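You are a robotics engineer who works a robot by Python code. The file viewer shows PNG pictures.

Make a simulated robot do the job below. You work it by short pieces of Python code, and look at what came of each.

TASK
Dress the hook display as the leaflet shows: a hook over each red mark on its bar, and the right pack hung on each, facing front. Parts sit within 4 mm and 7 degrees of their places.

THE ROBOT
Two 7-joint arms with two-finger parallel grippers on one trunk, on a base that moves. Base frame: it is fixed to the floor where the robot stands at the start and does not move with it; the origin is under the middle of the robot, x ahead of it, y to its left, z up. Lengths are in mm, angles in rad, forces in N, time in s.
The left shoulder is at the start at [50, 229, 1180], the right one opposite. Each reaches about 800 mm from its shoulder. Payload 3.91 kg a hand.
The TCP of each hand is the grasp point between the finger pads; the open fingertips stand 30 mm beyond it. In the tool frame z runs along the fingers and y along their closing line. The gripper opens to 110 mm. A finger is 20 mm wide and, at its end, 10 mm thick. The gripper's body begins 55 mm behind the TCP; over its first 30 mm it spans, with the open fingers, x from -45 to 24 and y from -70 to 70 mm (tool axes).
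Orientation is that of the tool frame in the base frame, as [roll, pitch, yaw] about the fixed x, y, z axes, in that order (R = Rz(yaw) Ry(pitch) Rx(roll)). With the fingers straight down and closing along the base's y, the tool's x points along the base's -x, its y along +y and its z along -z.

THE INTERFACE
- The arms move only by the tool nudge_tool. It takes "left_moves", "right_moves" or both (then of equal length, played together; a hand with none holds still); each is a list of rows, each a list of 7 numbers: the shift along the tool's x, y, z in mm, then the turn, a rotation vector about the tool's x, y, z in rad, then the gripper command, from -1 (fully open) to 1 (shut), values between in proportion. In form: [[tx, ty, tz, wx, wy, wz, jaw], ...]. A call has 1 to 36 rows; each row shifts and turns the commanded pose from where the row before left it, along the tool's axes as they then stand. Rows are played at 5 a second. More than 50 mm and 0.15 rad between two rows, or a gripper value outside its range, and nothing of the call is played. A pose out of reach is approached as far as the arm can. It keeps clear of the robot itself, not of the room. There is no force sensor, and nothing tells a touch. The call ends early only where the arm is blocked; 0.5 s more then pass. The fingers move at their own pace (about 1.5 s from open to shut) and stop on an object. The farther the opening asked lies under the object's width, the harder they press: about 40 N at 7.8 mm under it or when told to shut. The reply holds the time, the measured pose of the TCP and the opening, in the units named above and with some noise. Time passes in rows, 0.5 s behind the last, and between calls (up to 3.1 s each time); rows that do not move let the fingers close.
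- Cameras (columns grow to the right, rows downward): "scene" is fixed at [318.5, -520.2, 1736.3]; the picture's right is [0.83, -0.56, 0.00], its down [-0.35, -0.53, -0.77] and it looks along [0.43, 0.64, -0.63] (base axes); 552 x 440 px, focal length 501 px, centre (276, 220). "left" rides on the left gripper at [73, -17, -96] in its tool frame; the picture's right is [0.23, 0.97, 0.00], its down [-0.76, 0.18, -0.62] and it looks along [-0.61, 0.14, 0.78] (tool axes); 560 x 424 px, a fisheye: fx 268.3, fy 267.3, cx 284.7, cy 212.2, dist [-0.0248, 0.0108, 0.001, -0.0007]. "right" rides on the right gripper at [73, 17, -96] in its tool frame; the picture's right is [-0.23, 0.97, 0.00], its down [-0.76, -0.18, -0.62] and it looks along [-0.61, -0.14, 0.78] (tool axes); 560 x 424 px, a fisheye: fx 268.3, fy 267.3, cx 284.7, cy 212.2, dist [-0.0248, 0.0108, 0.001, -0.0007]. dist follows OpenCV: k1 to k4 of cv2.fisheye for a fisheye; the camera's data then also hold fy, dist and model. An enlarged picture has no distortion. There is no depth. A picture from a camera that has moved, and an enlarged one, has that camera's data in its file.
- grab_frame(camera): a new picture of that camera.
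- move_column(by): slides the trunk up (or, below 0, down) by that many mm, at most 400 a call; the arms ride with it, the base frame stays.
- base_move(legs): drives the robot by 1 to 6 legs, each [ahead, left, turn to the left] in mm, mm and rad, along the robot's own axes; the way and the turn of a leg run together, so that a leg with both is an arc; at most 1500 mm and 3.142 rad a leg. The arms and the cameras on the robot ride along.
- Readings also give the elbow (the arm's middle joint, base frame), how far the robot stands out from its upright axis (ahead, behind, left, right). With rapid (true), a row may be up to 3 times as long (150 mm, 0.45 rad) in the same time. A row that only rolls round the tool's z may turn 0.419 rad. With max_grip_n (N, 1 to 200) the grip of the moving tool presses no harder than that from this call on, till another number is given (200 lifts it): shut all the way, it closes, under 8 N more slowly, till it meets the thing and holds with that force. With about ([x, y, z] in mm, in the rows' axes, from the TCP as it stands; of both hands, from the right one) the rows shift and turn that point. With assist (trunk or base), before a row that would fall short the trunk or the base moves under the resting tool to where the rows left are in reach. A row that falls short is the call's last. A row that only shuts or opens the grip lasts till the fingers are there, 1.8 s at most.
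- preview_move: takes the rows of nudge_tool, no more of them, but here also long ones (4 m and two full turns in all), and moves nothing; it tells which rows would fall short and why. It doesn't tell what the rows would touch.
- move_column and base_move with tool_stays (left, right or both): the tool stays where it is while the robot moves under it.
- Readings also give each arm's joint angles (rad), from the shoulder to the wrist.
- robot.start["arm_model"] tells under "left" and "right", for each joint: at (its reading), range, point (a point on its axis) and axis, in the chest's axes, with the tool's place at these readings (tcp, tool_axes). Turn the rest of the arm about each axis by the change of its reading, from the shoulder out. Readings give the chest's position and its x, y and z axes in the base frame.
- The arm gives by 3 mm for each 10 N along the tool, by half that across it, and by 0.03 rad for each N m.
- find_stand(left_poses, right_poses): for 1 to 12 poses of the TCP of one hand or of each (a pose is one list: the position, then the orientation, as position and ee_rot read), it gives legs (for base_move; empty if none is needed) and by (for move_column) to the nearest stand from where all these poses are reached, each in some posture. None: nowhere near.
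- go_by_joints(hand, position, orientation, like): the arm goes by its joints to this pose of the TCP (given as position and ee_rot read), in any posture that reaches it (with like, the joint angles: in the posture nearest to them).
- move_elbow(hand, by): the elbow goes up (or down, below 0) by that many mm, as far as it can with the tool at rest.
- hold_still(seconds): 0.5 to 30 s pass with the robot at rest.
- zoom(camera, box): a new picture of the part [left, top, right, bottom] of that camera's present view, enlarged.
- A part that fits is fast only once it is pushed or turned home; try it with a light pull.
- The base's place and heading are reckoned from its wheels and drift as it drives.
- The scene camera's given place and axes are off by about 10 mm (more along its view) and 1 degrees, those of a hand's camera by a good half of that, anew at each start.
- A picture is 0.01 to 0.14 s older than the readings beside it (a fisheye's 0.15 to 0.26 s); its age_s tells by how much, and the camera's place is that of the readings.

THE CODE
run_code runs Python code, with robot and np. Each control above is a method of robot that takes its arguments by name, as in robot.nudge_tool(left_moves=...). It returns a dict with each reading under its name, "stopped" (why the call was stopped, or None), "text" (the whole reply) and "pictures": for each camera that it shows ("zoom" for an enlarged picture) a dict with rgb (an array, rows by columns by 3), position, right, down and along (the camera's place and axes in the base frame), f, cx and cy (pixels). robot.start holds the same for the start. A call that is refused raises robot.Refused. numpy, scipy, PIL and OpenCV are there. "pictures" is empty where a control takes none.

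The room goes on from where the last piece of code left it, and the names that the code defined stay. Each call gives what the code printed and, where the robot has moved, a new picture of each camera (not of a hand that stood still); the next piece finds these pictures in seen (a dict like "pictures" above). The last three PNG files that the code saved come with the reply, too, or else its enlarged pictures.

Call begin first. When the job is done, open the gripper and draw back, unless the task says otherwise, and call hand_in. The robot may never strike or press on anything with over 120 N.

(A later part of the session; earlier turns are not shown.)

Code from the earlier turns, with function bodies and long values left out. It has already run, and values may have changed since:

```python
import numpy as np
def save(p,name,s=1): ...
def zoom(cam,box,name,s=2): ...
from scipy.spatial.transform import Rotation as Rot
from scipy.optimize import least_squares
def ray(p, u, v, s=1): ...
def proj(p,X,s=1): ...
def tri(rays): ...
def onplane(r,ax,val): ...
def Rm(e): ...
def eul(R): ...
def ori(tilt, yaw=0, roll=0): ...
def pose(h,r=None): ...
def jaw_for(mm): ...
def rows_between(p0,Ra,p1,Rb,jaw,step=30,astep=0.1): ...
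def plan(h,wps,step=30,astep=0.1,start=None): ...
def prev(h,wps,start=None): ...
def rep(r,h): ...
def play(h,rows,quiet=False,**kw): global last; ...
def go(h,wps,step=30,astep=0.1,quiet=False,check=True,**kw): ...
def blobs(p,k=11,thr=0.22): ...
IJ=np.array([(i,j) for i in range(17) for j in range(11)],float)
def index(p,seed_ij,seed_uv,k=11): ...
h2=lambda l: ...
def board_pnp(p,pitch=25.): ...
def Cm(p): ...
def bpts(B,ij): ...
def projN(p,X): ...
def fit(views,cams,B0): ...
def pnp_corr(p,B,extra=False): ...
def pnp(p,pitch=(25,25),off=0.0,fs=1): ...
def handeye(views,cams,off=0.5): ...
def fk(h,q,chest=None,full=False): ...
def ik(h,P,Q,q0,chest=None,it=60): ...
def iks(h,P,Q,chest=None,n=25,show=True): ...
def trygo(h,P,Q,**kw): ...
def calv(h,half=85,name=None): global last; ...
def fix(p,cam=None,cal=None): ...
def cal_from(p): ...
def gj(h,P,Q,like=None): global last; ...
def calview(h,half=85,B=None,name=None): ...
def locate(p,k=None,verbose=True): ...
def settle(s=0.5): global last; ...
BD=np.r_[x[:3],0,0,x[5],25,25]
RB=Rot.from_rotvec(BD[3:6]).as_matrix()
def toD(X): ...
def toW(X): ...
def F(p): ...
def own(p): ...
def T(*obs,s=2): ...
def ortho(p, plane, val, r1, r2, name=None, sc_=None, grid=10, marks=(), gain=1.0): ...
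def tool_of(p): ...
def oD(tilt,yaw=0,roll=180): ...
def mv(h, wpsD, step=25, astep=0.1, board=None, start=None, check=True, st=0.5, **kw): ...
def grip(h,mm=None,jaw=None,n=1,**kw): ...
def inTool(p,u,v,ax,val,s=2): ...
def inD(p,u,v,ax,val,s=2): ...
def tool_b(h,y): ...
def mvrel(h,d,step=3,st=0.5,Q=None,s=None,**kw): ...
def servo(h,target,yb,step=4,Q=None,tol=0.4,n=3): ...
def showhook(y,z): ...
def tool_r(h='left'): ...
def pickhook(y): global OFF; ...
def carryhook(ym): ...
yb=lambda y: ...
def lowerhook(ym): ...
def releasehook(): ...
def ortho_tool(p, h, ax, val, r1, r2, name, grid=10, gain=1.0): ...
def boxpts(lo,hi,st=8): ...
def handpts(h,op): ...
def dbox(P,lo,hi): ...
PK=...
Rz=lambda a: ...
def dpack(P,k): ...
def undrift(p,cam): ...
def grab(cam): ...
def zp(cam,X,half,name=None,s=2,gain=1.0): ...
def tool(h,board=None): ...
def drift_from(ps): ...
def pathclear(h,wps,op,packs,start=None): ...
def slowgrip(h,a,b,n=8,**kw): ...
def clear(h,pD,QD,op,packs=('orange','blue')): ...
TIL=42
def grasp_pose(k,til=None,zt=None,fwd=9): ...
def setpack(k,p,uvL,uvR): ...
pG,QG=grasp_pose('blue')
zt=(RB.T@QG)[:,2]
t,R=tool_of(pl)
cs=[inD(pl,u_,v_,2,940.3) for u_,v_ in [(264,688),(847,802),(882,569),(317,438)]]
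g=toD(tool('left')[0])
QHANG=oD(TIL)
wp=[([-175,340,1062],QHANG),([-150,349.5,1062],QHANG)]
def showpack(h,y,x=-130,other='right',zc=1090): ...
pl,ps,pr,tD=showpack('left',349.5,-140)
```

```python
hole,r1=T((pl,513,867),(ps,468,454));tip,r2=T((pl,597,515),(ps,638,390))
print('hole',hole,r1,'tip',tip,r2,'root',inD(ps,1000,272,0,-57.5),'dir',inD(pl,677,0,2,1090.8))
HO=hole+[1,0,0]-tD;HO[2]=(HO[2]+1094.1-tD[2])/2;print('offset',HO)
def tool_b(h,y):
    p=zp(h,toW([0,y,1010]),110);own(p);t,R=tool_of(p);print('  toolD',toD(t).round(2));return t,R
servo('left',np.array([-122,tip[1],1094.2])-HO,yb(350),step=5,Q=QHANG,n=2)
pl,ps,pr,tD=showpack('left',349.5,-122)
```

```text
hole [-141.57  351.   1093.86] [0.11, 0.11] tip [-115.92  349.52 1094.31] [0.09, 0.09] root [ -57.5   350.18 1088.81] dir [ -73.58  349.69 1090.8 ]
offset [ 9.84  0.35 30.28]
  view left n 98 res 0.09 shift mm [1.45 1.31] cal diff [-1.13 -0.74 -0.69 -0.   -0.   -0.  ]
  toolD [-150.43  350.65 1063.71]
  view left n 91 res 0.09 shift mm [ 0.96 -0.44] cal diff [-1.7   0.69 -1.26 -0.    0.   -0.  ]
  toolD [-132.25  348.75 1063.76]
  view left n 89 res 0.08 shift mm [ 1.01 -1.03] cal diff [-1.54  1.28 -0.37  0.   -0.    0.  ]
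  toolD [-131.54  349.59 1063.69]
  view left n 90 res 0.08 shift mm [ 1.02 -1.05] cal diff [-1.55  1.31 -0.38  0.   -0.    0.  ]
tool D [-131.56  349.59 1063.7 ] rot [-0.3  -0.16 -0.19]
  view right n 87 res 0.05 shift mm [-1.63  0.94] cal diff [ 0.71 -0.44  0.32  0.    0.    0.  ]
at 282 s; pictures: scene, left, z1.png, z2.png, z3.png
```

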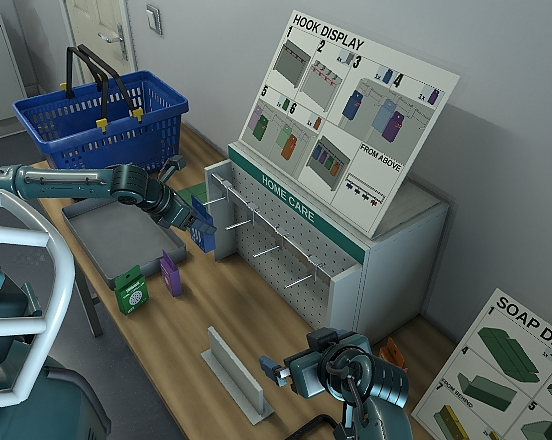

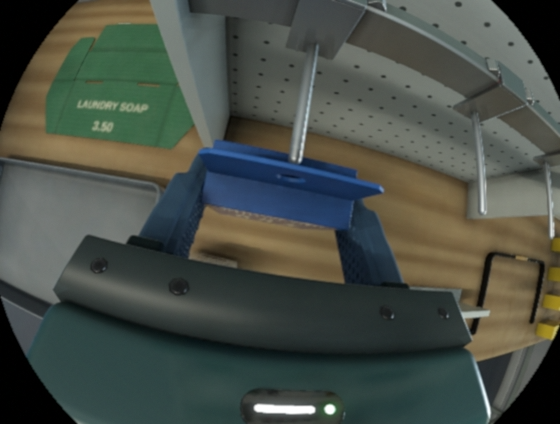

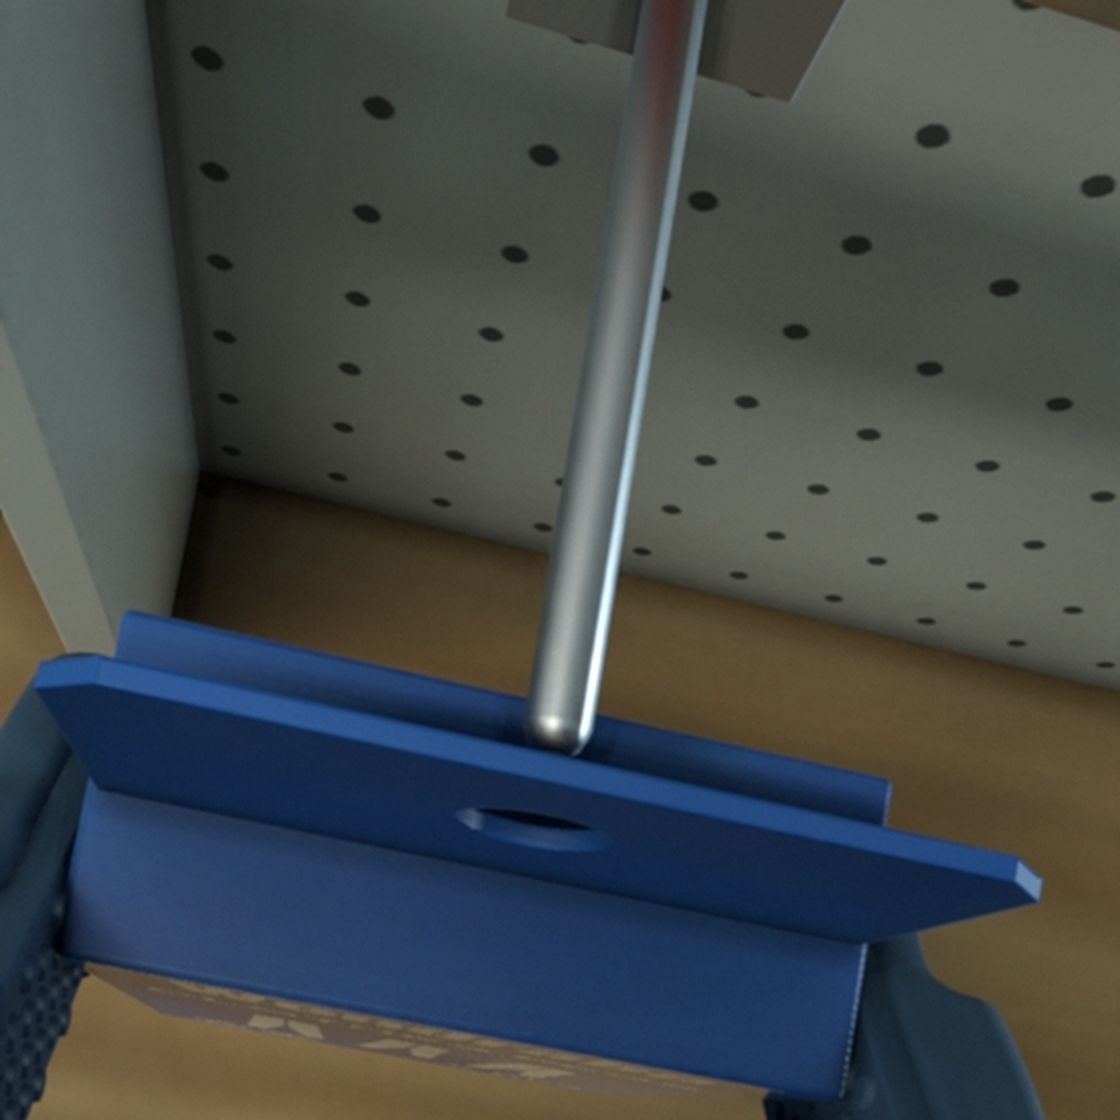

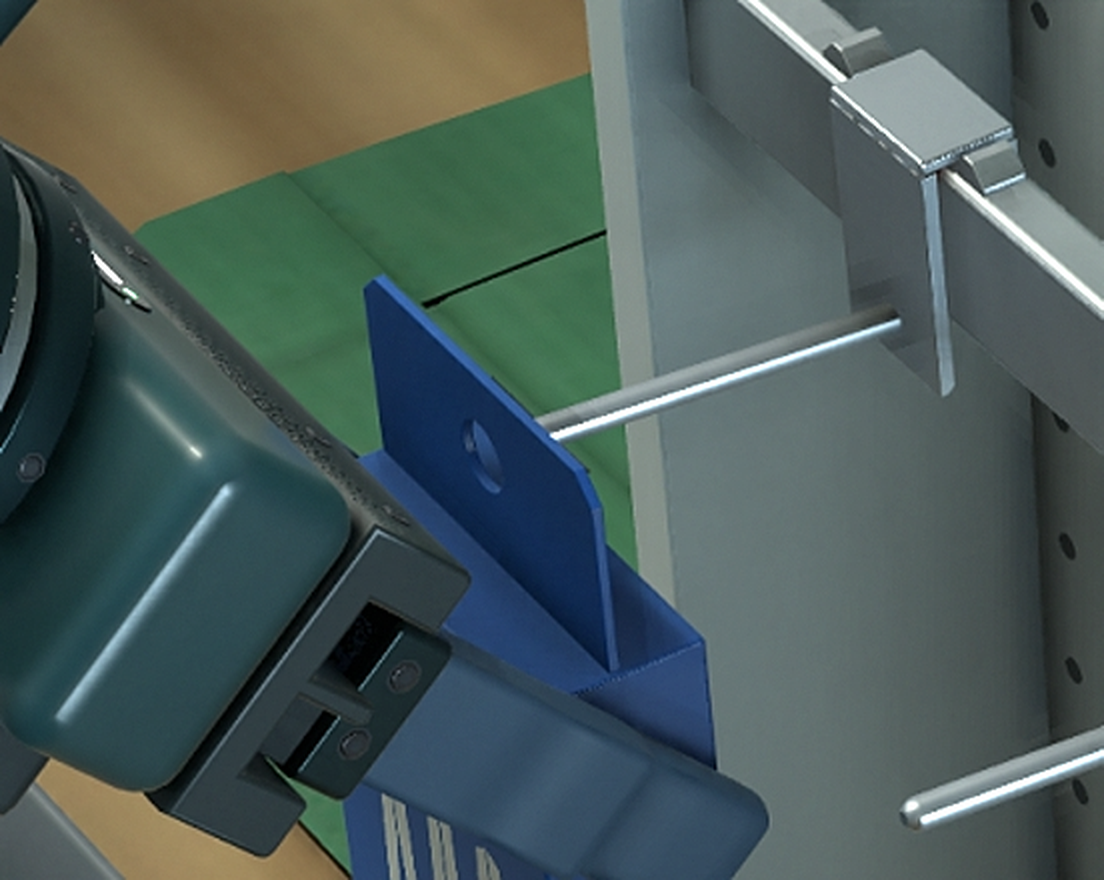

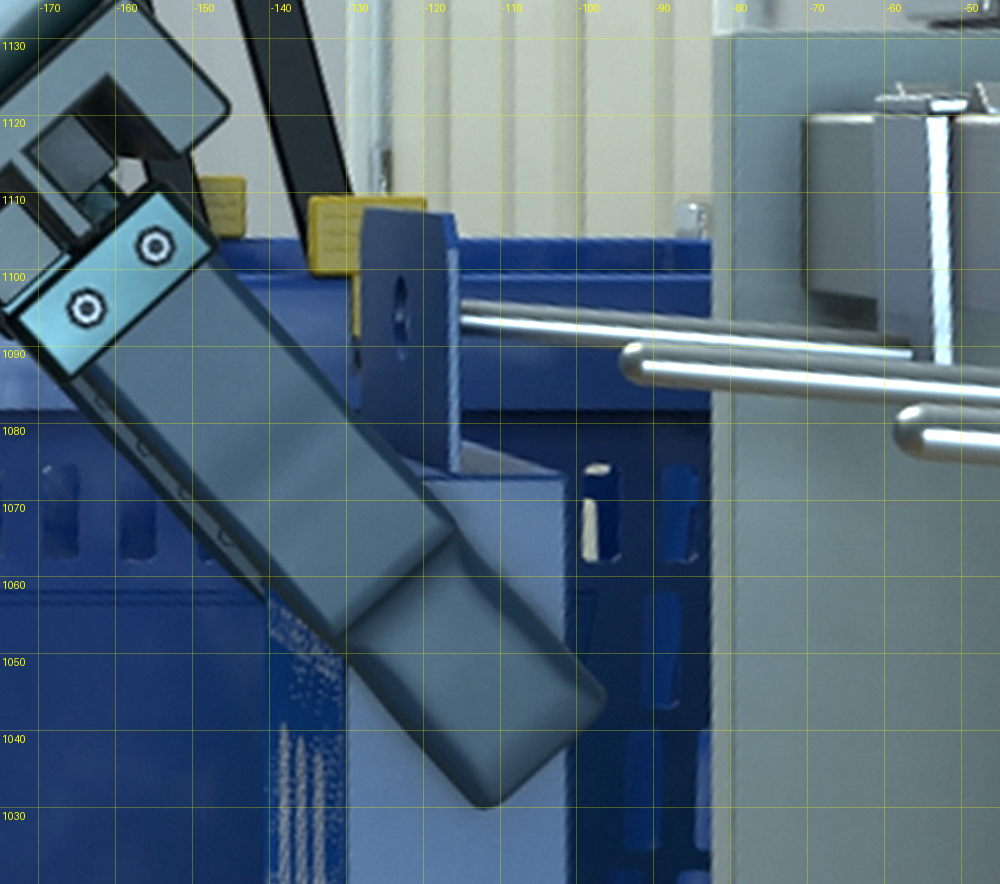

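```python
pegz=lambda x:1094.2-0.088*(x+116)
s=tool_b('left',yb(350));d=np.array([-108,349.6,pegz(-108)])-HO-toD(s[0]);print(d)
mvrel('left',d,step=2.5,s=s)
pl,ps,pr,tD=showpack('left',349.5,-108)
```

```text
view left n 89 res 0.09 shift mm [ 1.03 -1.02] cal diff [-1.54  1.3  -0.38  0.   -0.    0.  ]
  toolD [-131.55  349.59 1063.69]
[13.72 -0.34 -0.48]
  view left n 79 res 0.30 shift mm [-1.08  0.77] cal diff [-1.05  0.46  0.98  0.01  0.01  0.  ]
tool D [-116.9   349.53 1061.61] rot [-0.53 -0.5  -0.33]
  view right n 86 res 0.03 shift mm [-2.84  1.31] cal diff [ 0.85 -0.29 -0.33  0.    0.    0.  ]
at 284 s; pictures: scene, left, z1.png, z2.png, z3.png
```

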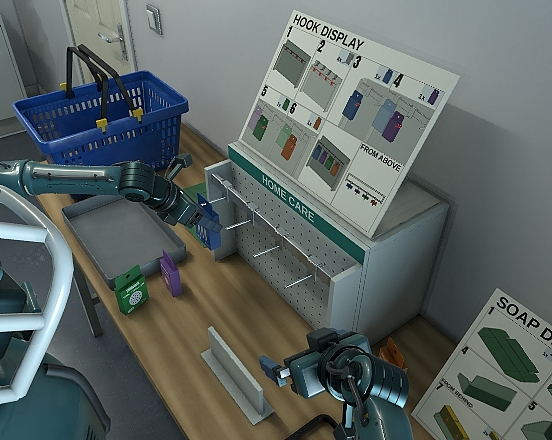

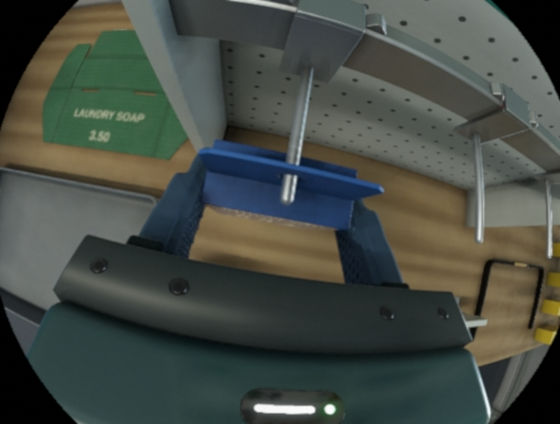

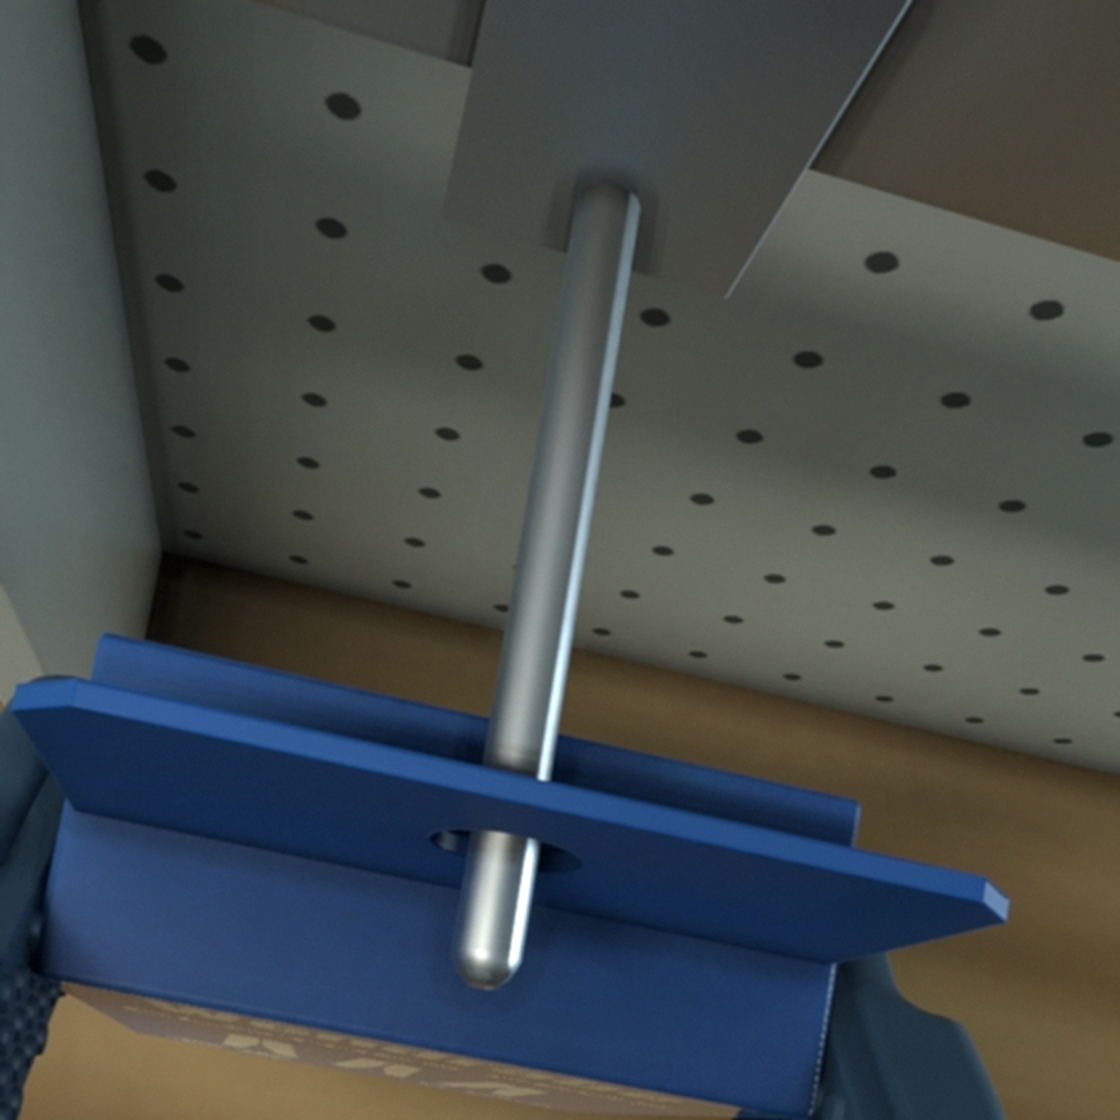

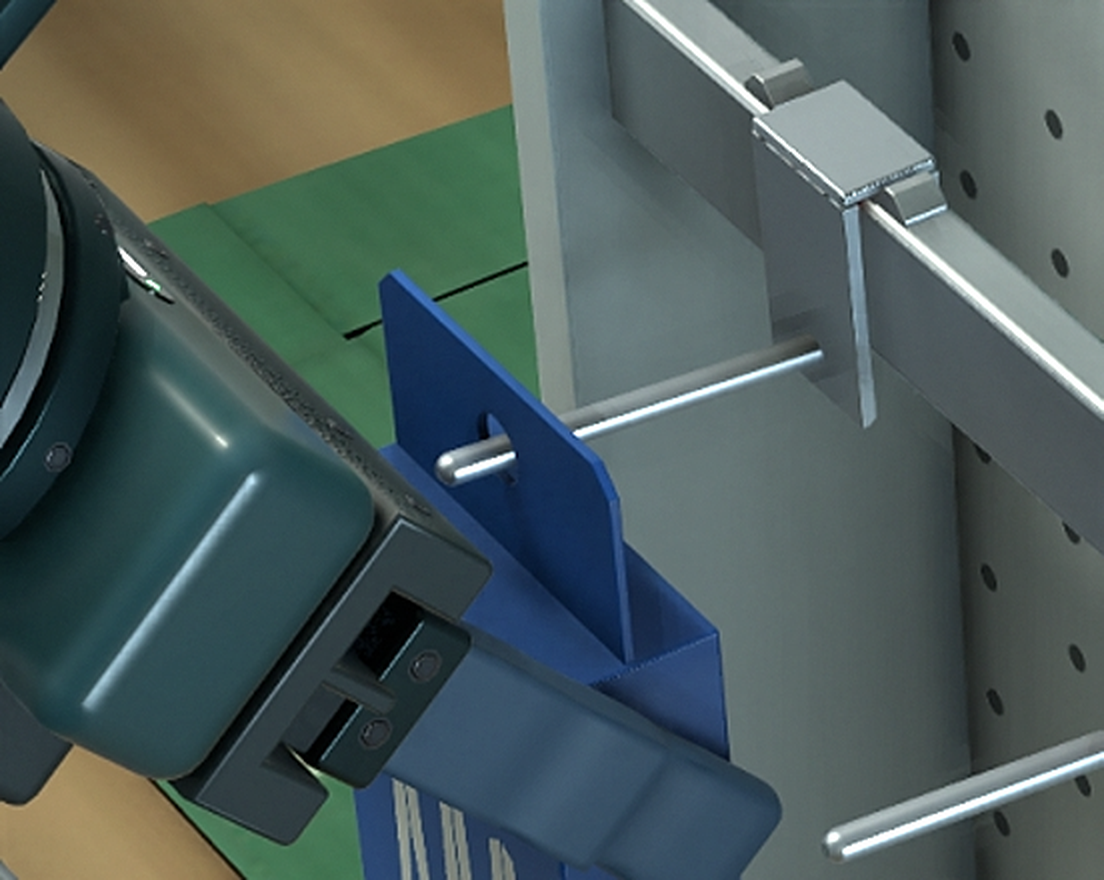

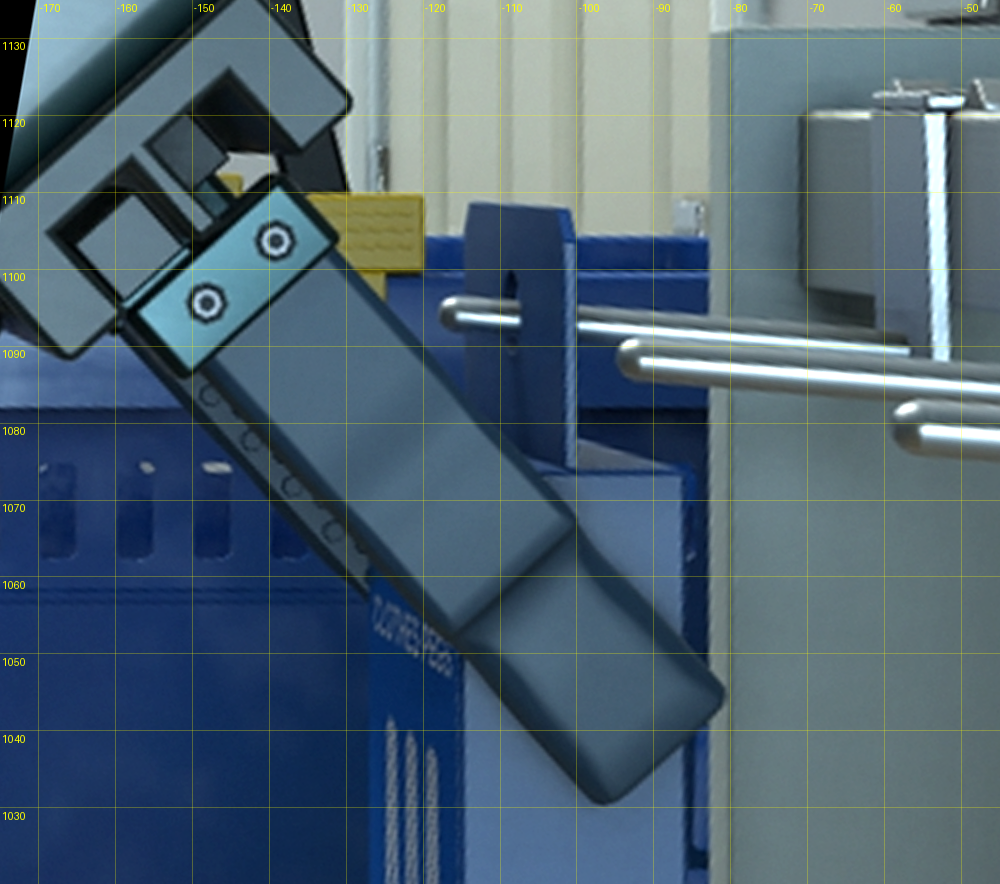

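```python
def own(p,verbose=False):
    q=fix(p);X=bpts(BD,IJ);P=projN(q,X);dep=(X-q['position'])@q['along']
    inb=(P>5).all(1)&(P<np.array(p['rgb'].shape[1::-1])-5).all(1)&(dep>30)
    if inb.sum()<12: print('  too few');return False
    pit=p['f']*25/dep;k=int(max(9,np.percentile(pit[inb],80)*0.27))//2*2+1
    Bl=blobs(p,k);Xi=X[inb];IJi=IJ[inb]
    # blobs to board plane, common shift by voting
    o=toD(q['position']);dd=np.array([ray(q,u,v)[1] for u,v in Bl])@RB;Y=o+dd*((0-o[0])/dd[:,0])[:,None]
    G=(Y[:,1:]-[0,BD[2]])/25;ok=(G>-0.5).all(1)&(G<[16.5,10.5]).all(1)&(dd[:,0]>0);G=G[ok];Bl=Bl[ok]
    E=(G-np.round(G))*25;cnt=(np.linalg.norm(E[:,None]-E[None],axis=2)<1.5).sum(1);sh=E[cnt.argmax()]
    ij=np.round(G-sh/25);ok=np.linalg.norm((G-ij)*25-sh,axis=1)<3
    sel=ok.copy();x=np.zeros(6);Xa=bpts(BD,ij);w=400/p['f']
    for it in range(4):
        f=lambda x:np.r_[((projN(fix(q,cam='x',cal={'x':x}),Xa[sel])-Bl[sel])*w/0.1).ravel(),x[:3]/3,x[3:]/0.005]
        x=least_squares(f,x,x_scale=[1,1,1,.003,.003,.003],loss='soft_l1').x
        e=np.linalg.norm(projN(fix(q,cam='x',cal={'x':x}),Xa)-Bl,axis=1);sel=e<max(0.15,3*np.median(e[sel]))
    b=fix(q,cam='x',cal={'x':x});C=Cm(p)
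    p['own']=np.r_[C.T@(b['position']-p['position']),Rot.from_matrix(C.T@Cm(b)).as_rotvec()]
    if verbose or sel.sum()<15 or np.median(e[sel])>0.2: print('  own',p['cam'],'n',sel.sum(),'res %.2f'%np.median(e[sel]),'corr',x[:3],np.degrees(x[3:]))
    return True
for hf,X in ((110,[0,300,1010]),(70,[0,300,1000]),(60,[0,280,940])):
    p=zp('left',toW(X),hf);own(p,True);t,R=tool_of(p);print(toD(t))
def tool_b(h,y):
    p=zp(h,toW([0,y,990]),85);own(p);t,R=tool_of(p);print('  toolD',toD(t).round(2));return t,R
def slide(h,y,HO):
    s=tool_b(h,yb(y));d=np.array([-87,y,pegz(-87)-0.3])-HO-toD(s[0]);print(d);assert abs(d[1])<2.5 and abs(d[2])<5
    mvrel(h,d,step=3,s=s)
    s=tool_b(h,yb(y));d=np.array([-87,y,pegz(-87)-2.3])-HO-toD(s[0]);print(d)
    mvrel(h,d,step=1,s=s)
slide('left',349.7,HO)
pl,ps,pr,tD=showpack('left',349.7,-90);print('hole',tD+HO)
```

```text
own left n 76 res 0.05 corr [ 0.41 -0.18 -1.38] [ 0.04  0.02 -0.04]
[-116.95  349.17 1064.06]
  own left n 48 res 0.04 corr [ 0.46 -0.19 -1.36] [ 0.03  0.03 -0.04]
[-116.94  349.1  1064.04]
  own left n 39 res 0.04 corr [ 0.5  -0.19 -1.24] [ 0.05  0.01 -0.05]
[-116.89  349.08 1063.93]
  toolD [-116.92  349.12 1064.03]
[20.08  0.23 -2.96]
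  toolD [ -98.49  349.16 1060.41]
[ 1.65  0.19 -1.35]
tool D [ -96.71  349.76 1058.93] rot [-0.29 -0.14 -0.18]
hole [ -86.88  350.1  1089.21]
at 288 s; pictures: scene, left, z1.png, z2.png, z3.png
```

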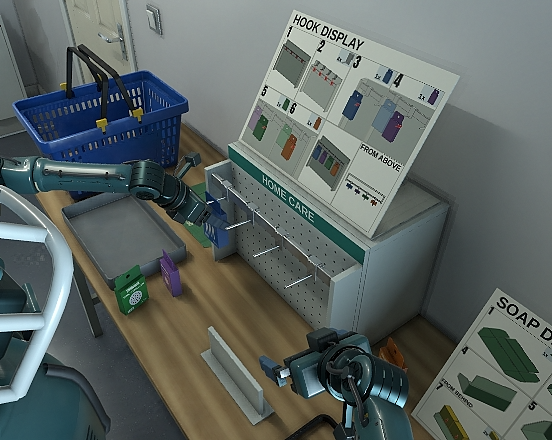

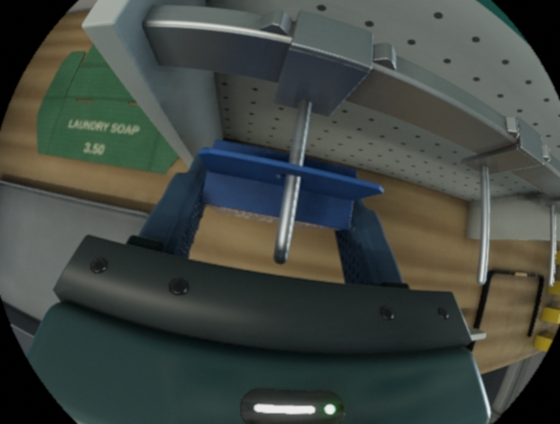

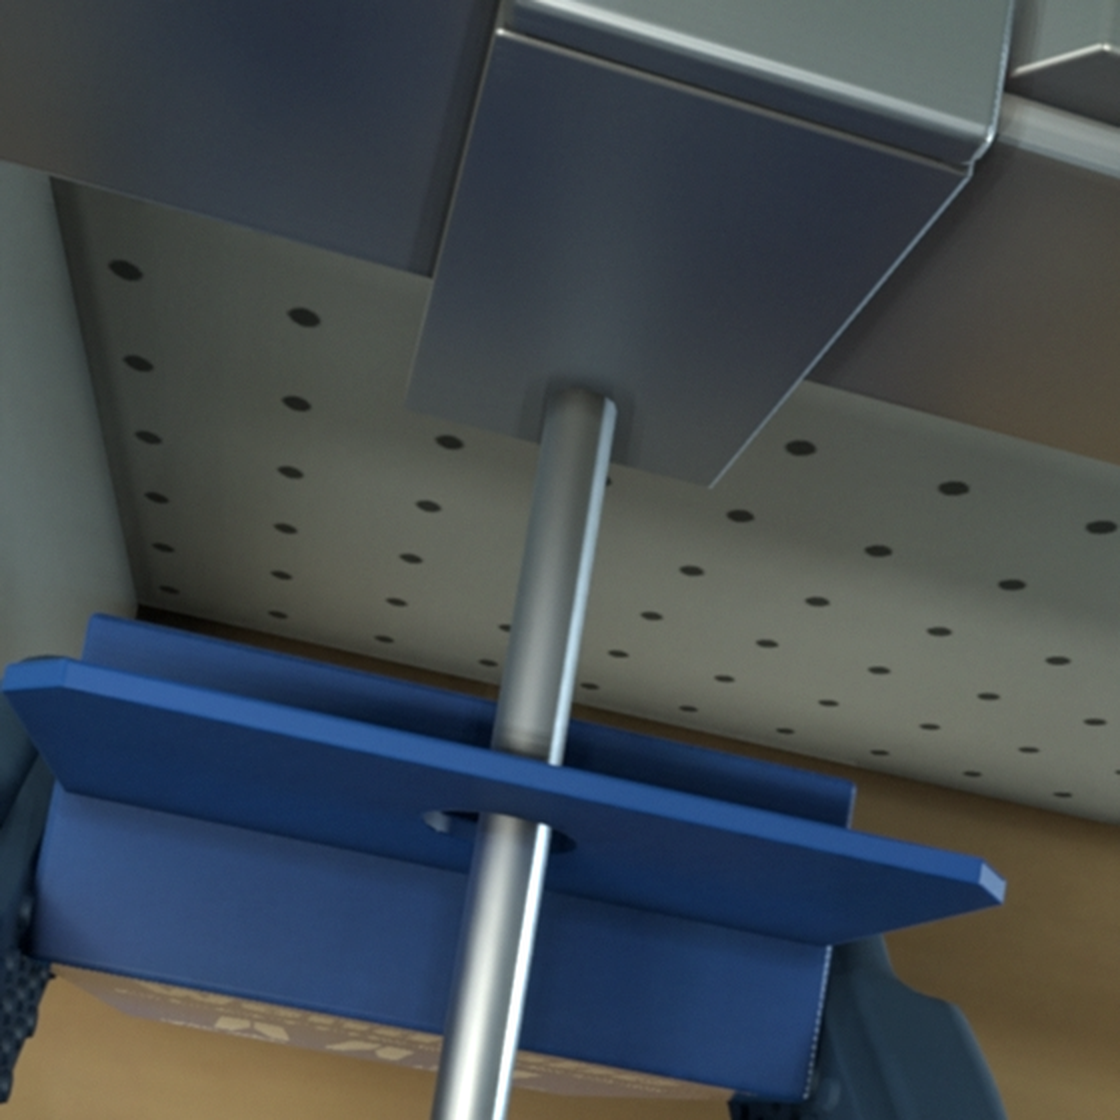

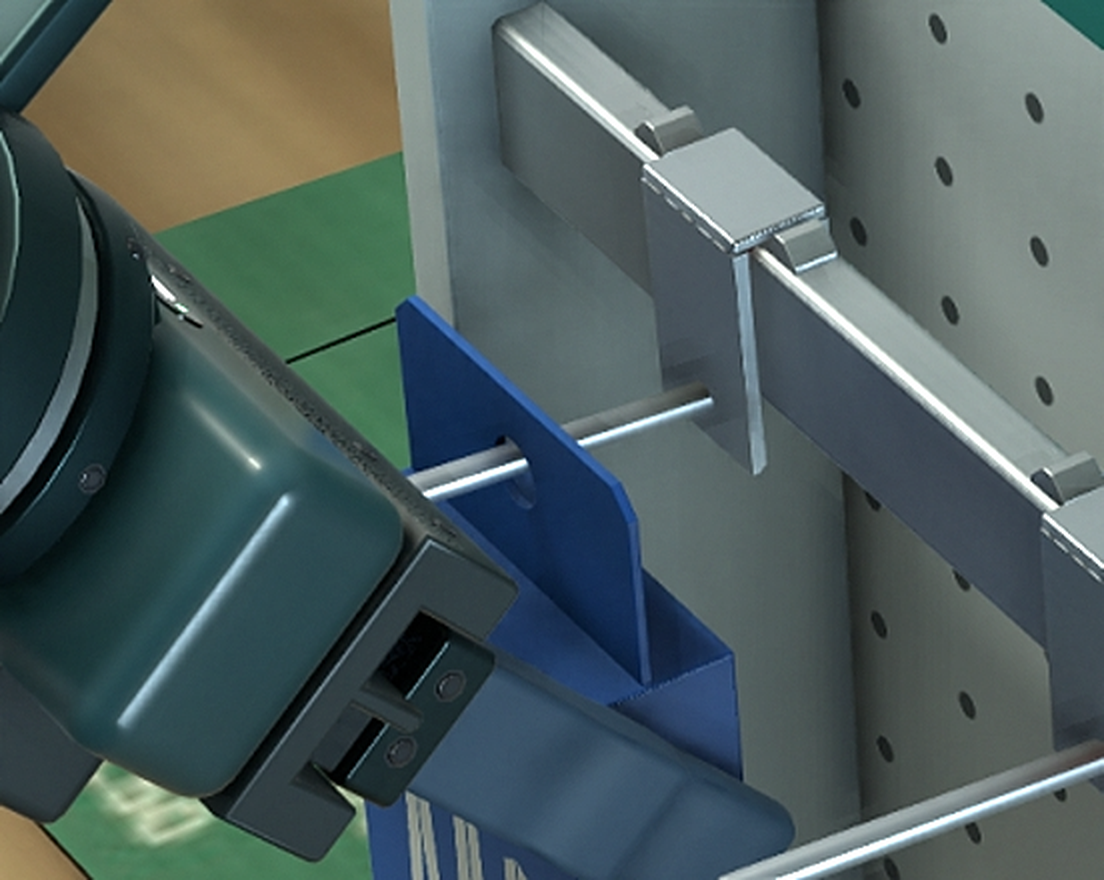

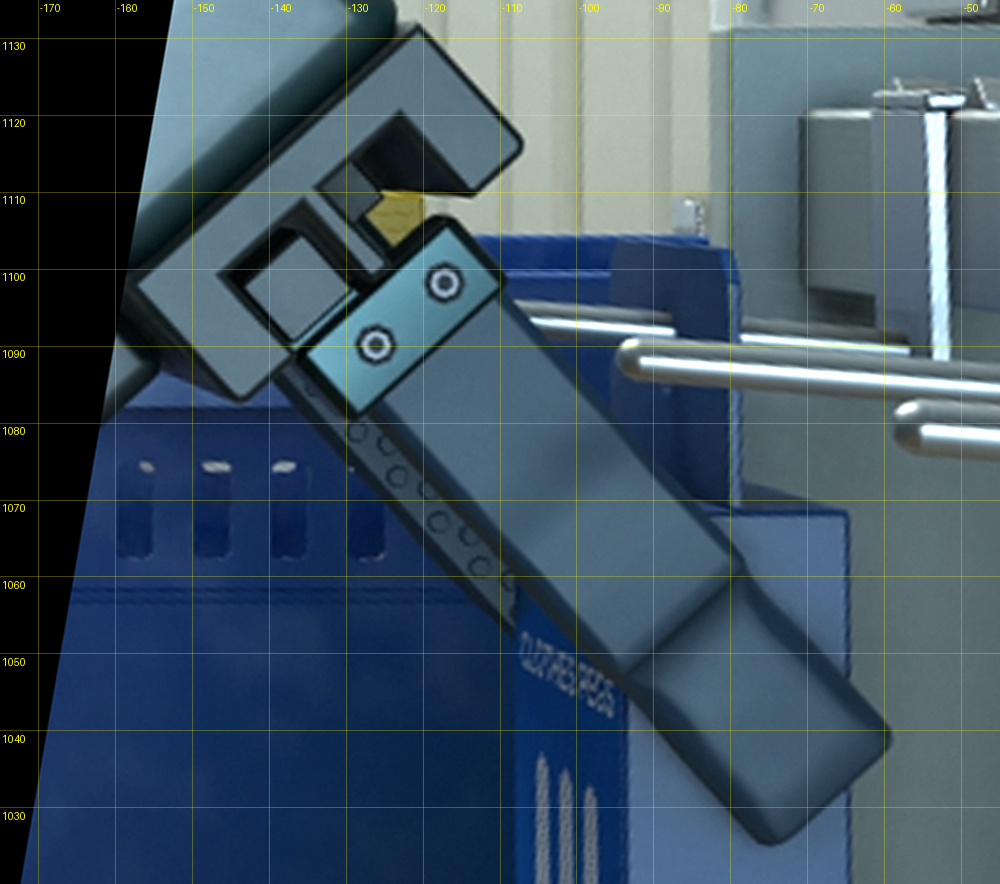

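```python
def letgo(h,w):
    slowgrip(h,w-9,w+3,3);settle(1.0);slowgrip(h,w+3,w+13,2);settle(1.0)
    mvrel(h,[-70,0,6],step=8,st=1.5)
letgo('left',65)
pl,ps,pr,tD=showpack('left',349.7,-100,zc=1075)
ortho(pr,'y',350-32.5,(-150,-40),(970,1130),'z3.png',gain=1.3)
```

```text
left opening 67.7 None
left opening 77.7 None
tool D [-165.52  349.89 1064.56] rot [-0.29 -0.12 -0.19]
at 296 s; pictures: scene, left, z1.png, z2.png, z3.png
```

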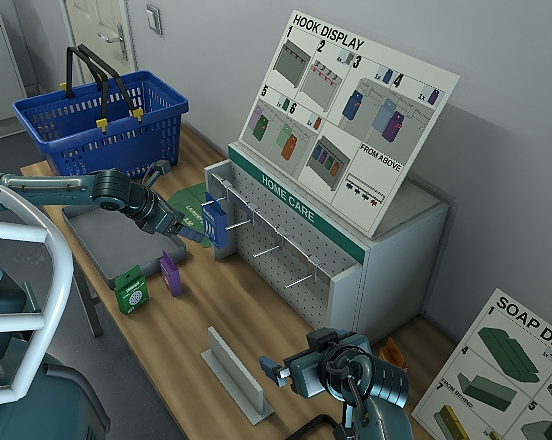

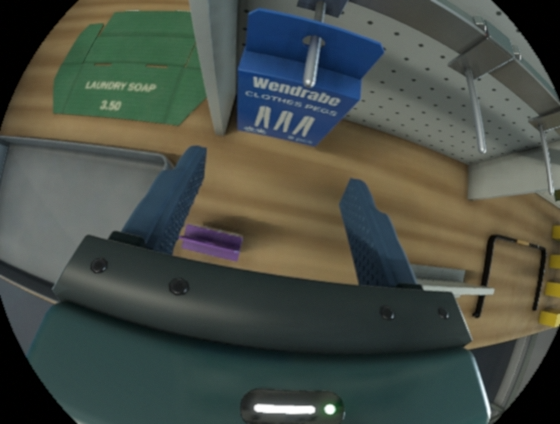

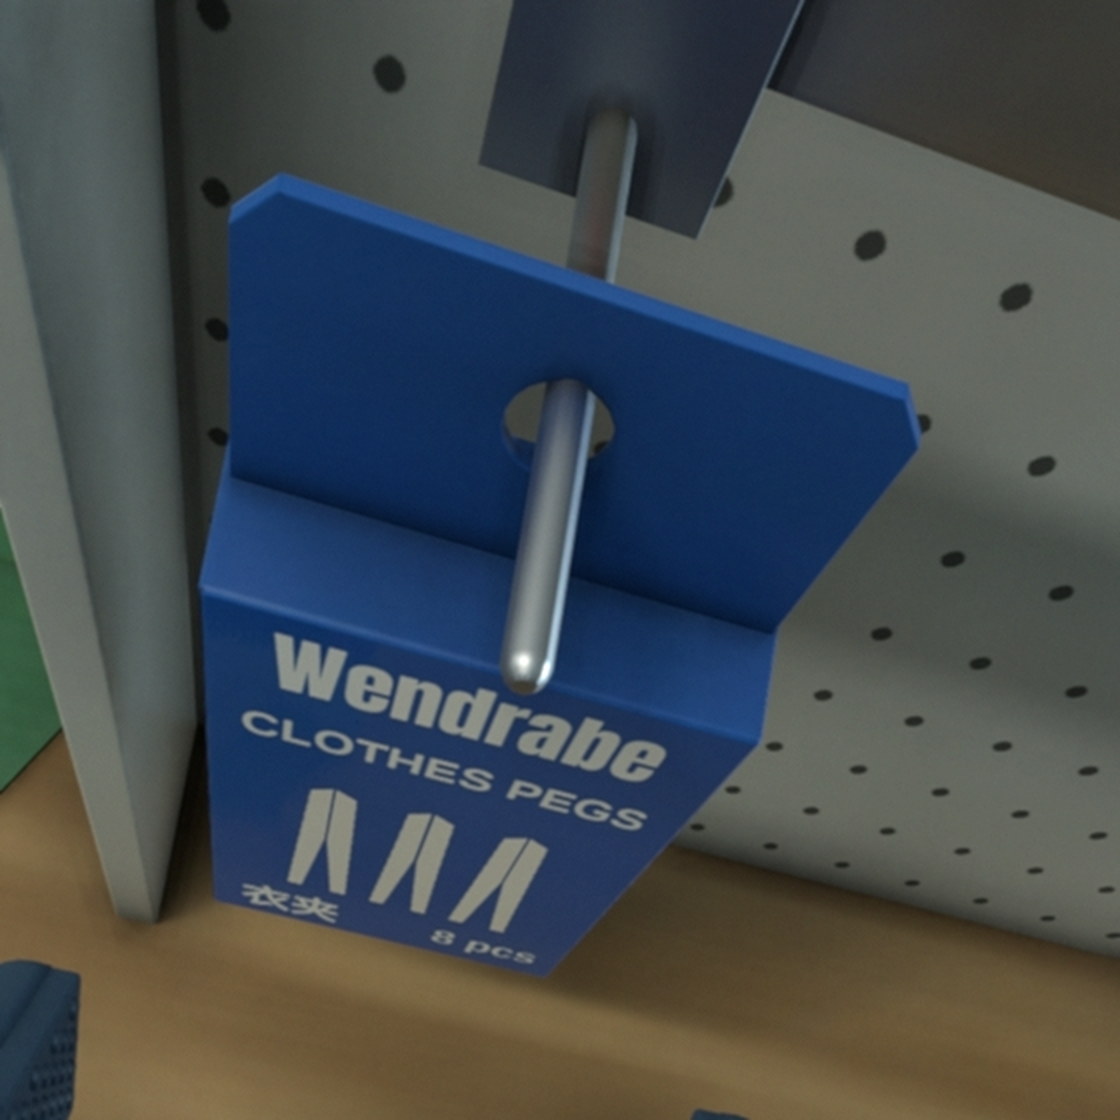

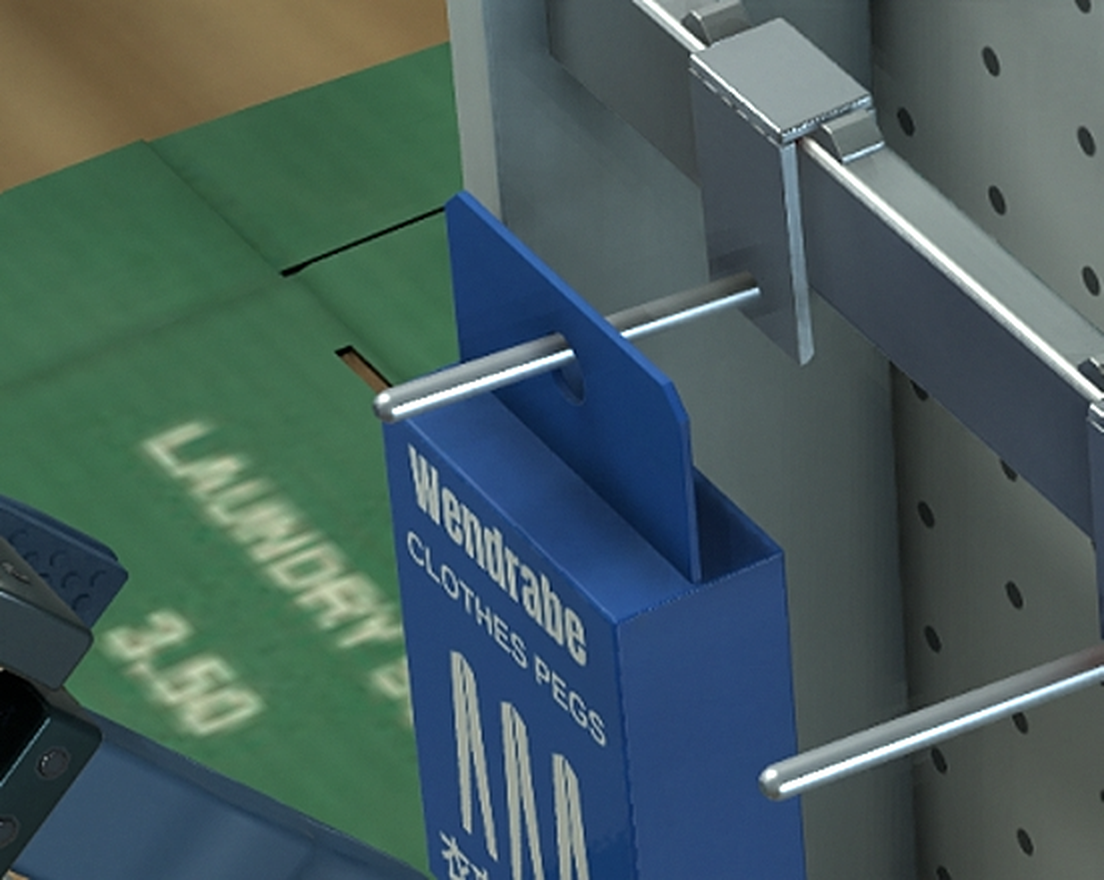

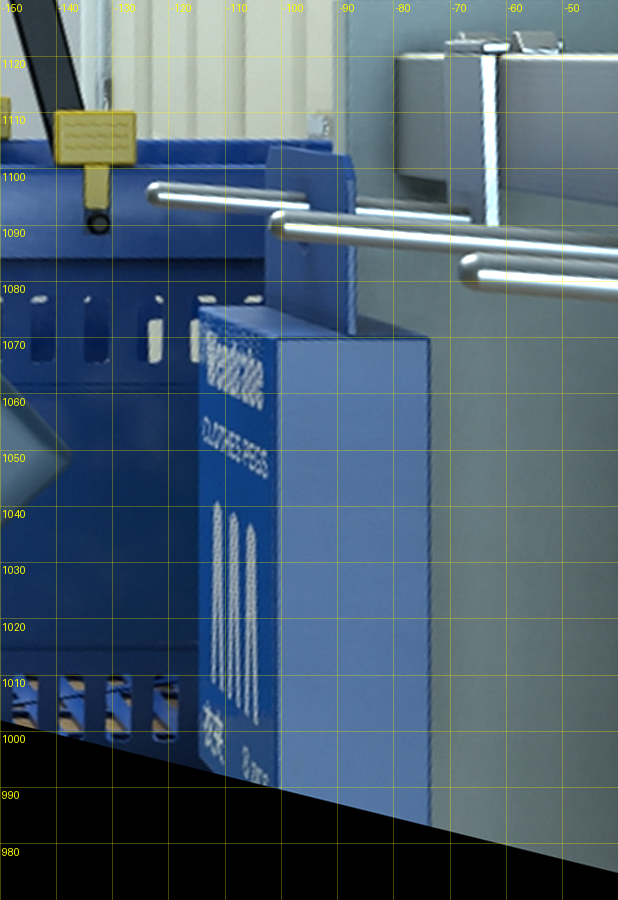

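```python
print('blue top front',T((pl,201,586),(ps,385,420)),T((pl,758,741),(ps,616,624)))
mv('left',[([-215,380,1060],oD(35))])
pl=zp('left',toW([-240,410,900]),85,'z1.png',gain=1.3)
ps=zp('scene',toW([-250,410,900]),55,'z2.png',gain=1.3)
```

```text
blue top front (array([ -99.13,  382.46, 1065.15]), [1.23, 1.23]) (array([-100.71,  317.37, 1069.52]), [0.03, 0.03])
left t 297.1 D [-215.2  377.9 1057.9] err [-0.2 -2.1 -2.1] rot deg [0.28 0.01 0.19] open 77.7 q [ 2.12  1.73 -1.92  2.26  1.28 -1.27 -2.51] elbow [ 180.  449. 1156.]
at 297 s; pictures: scene, left, z1.png, z2.png
```

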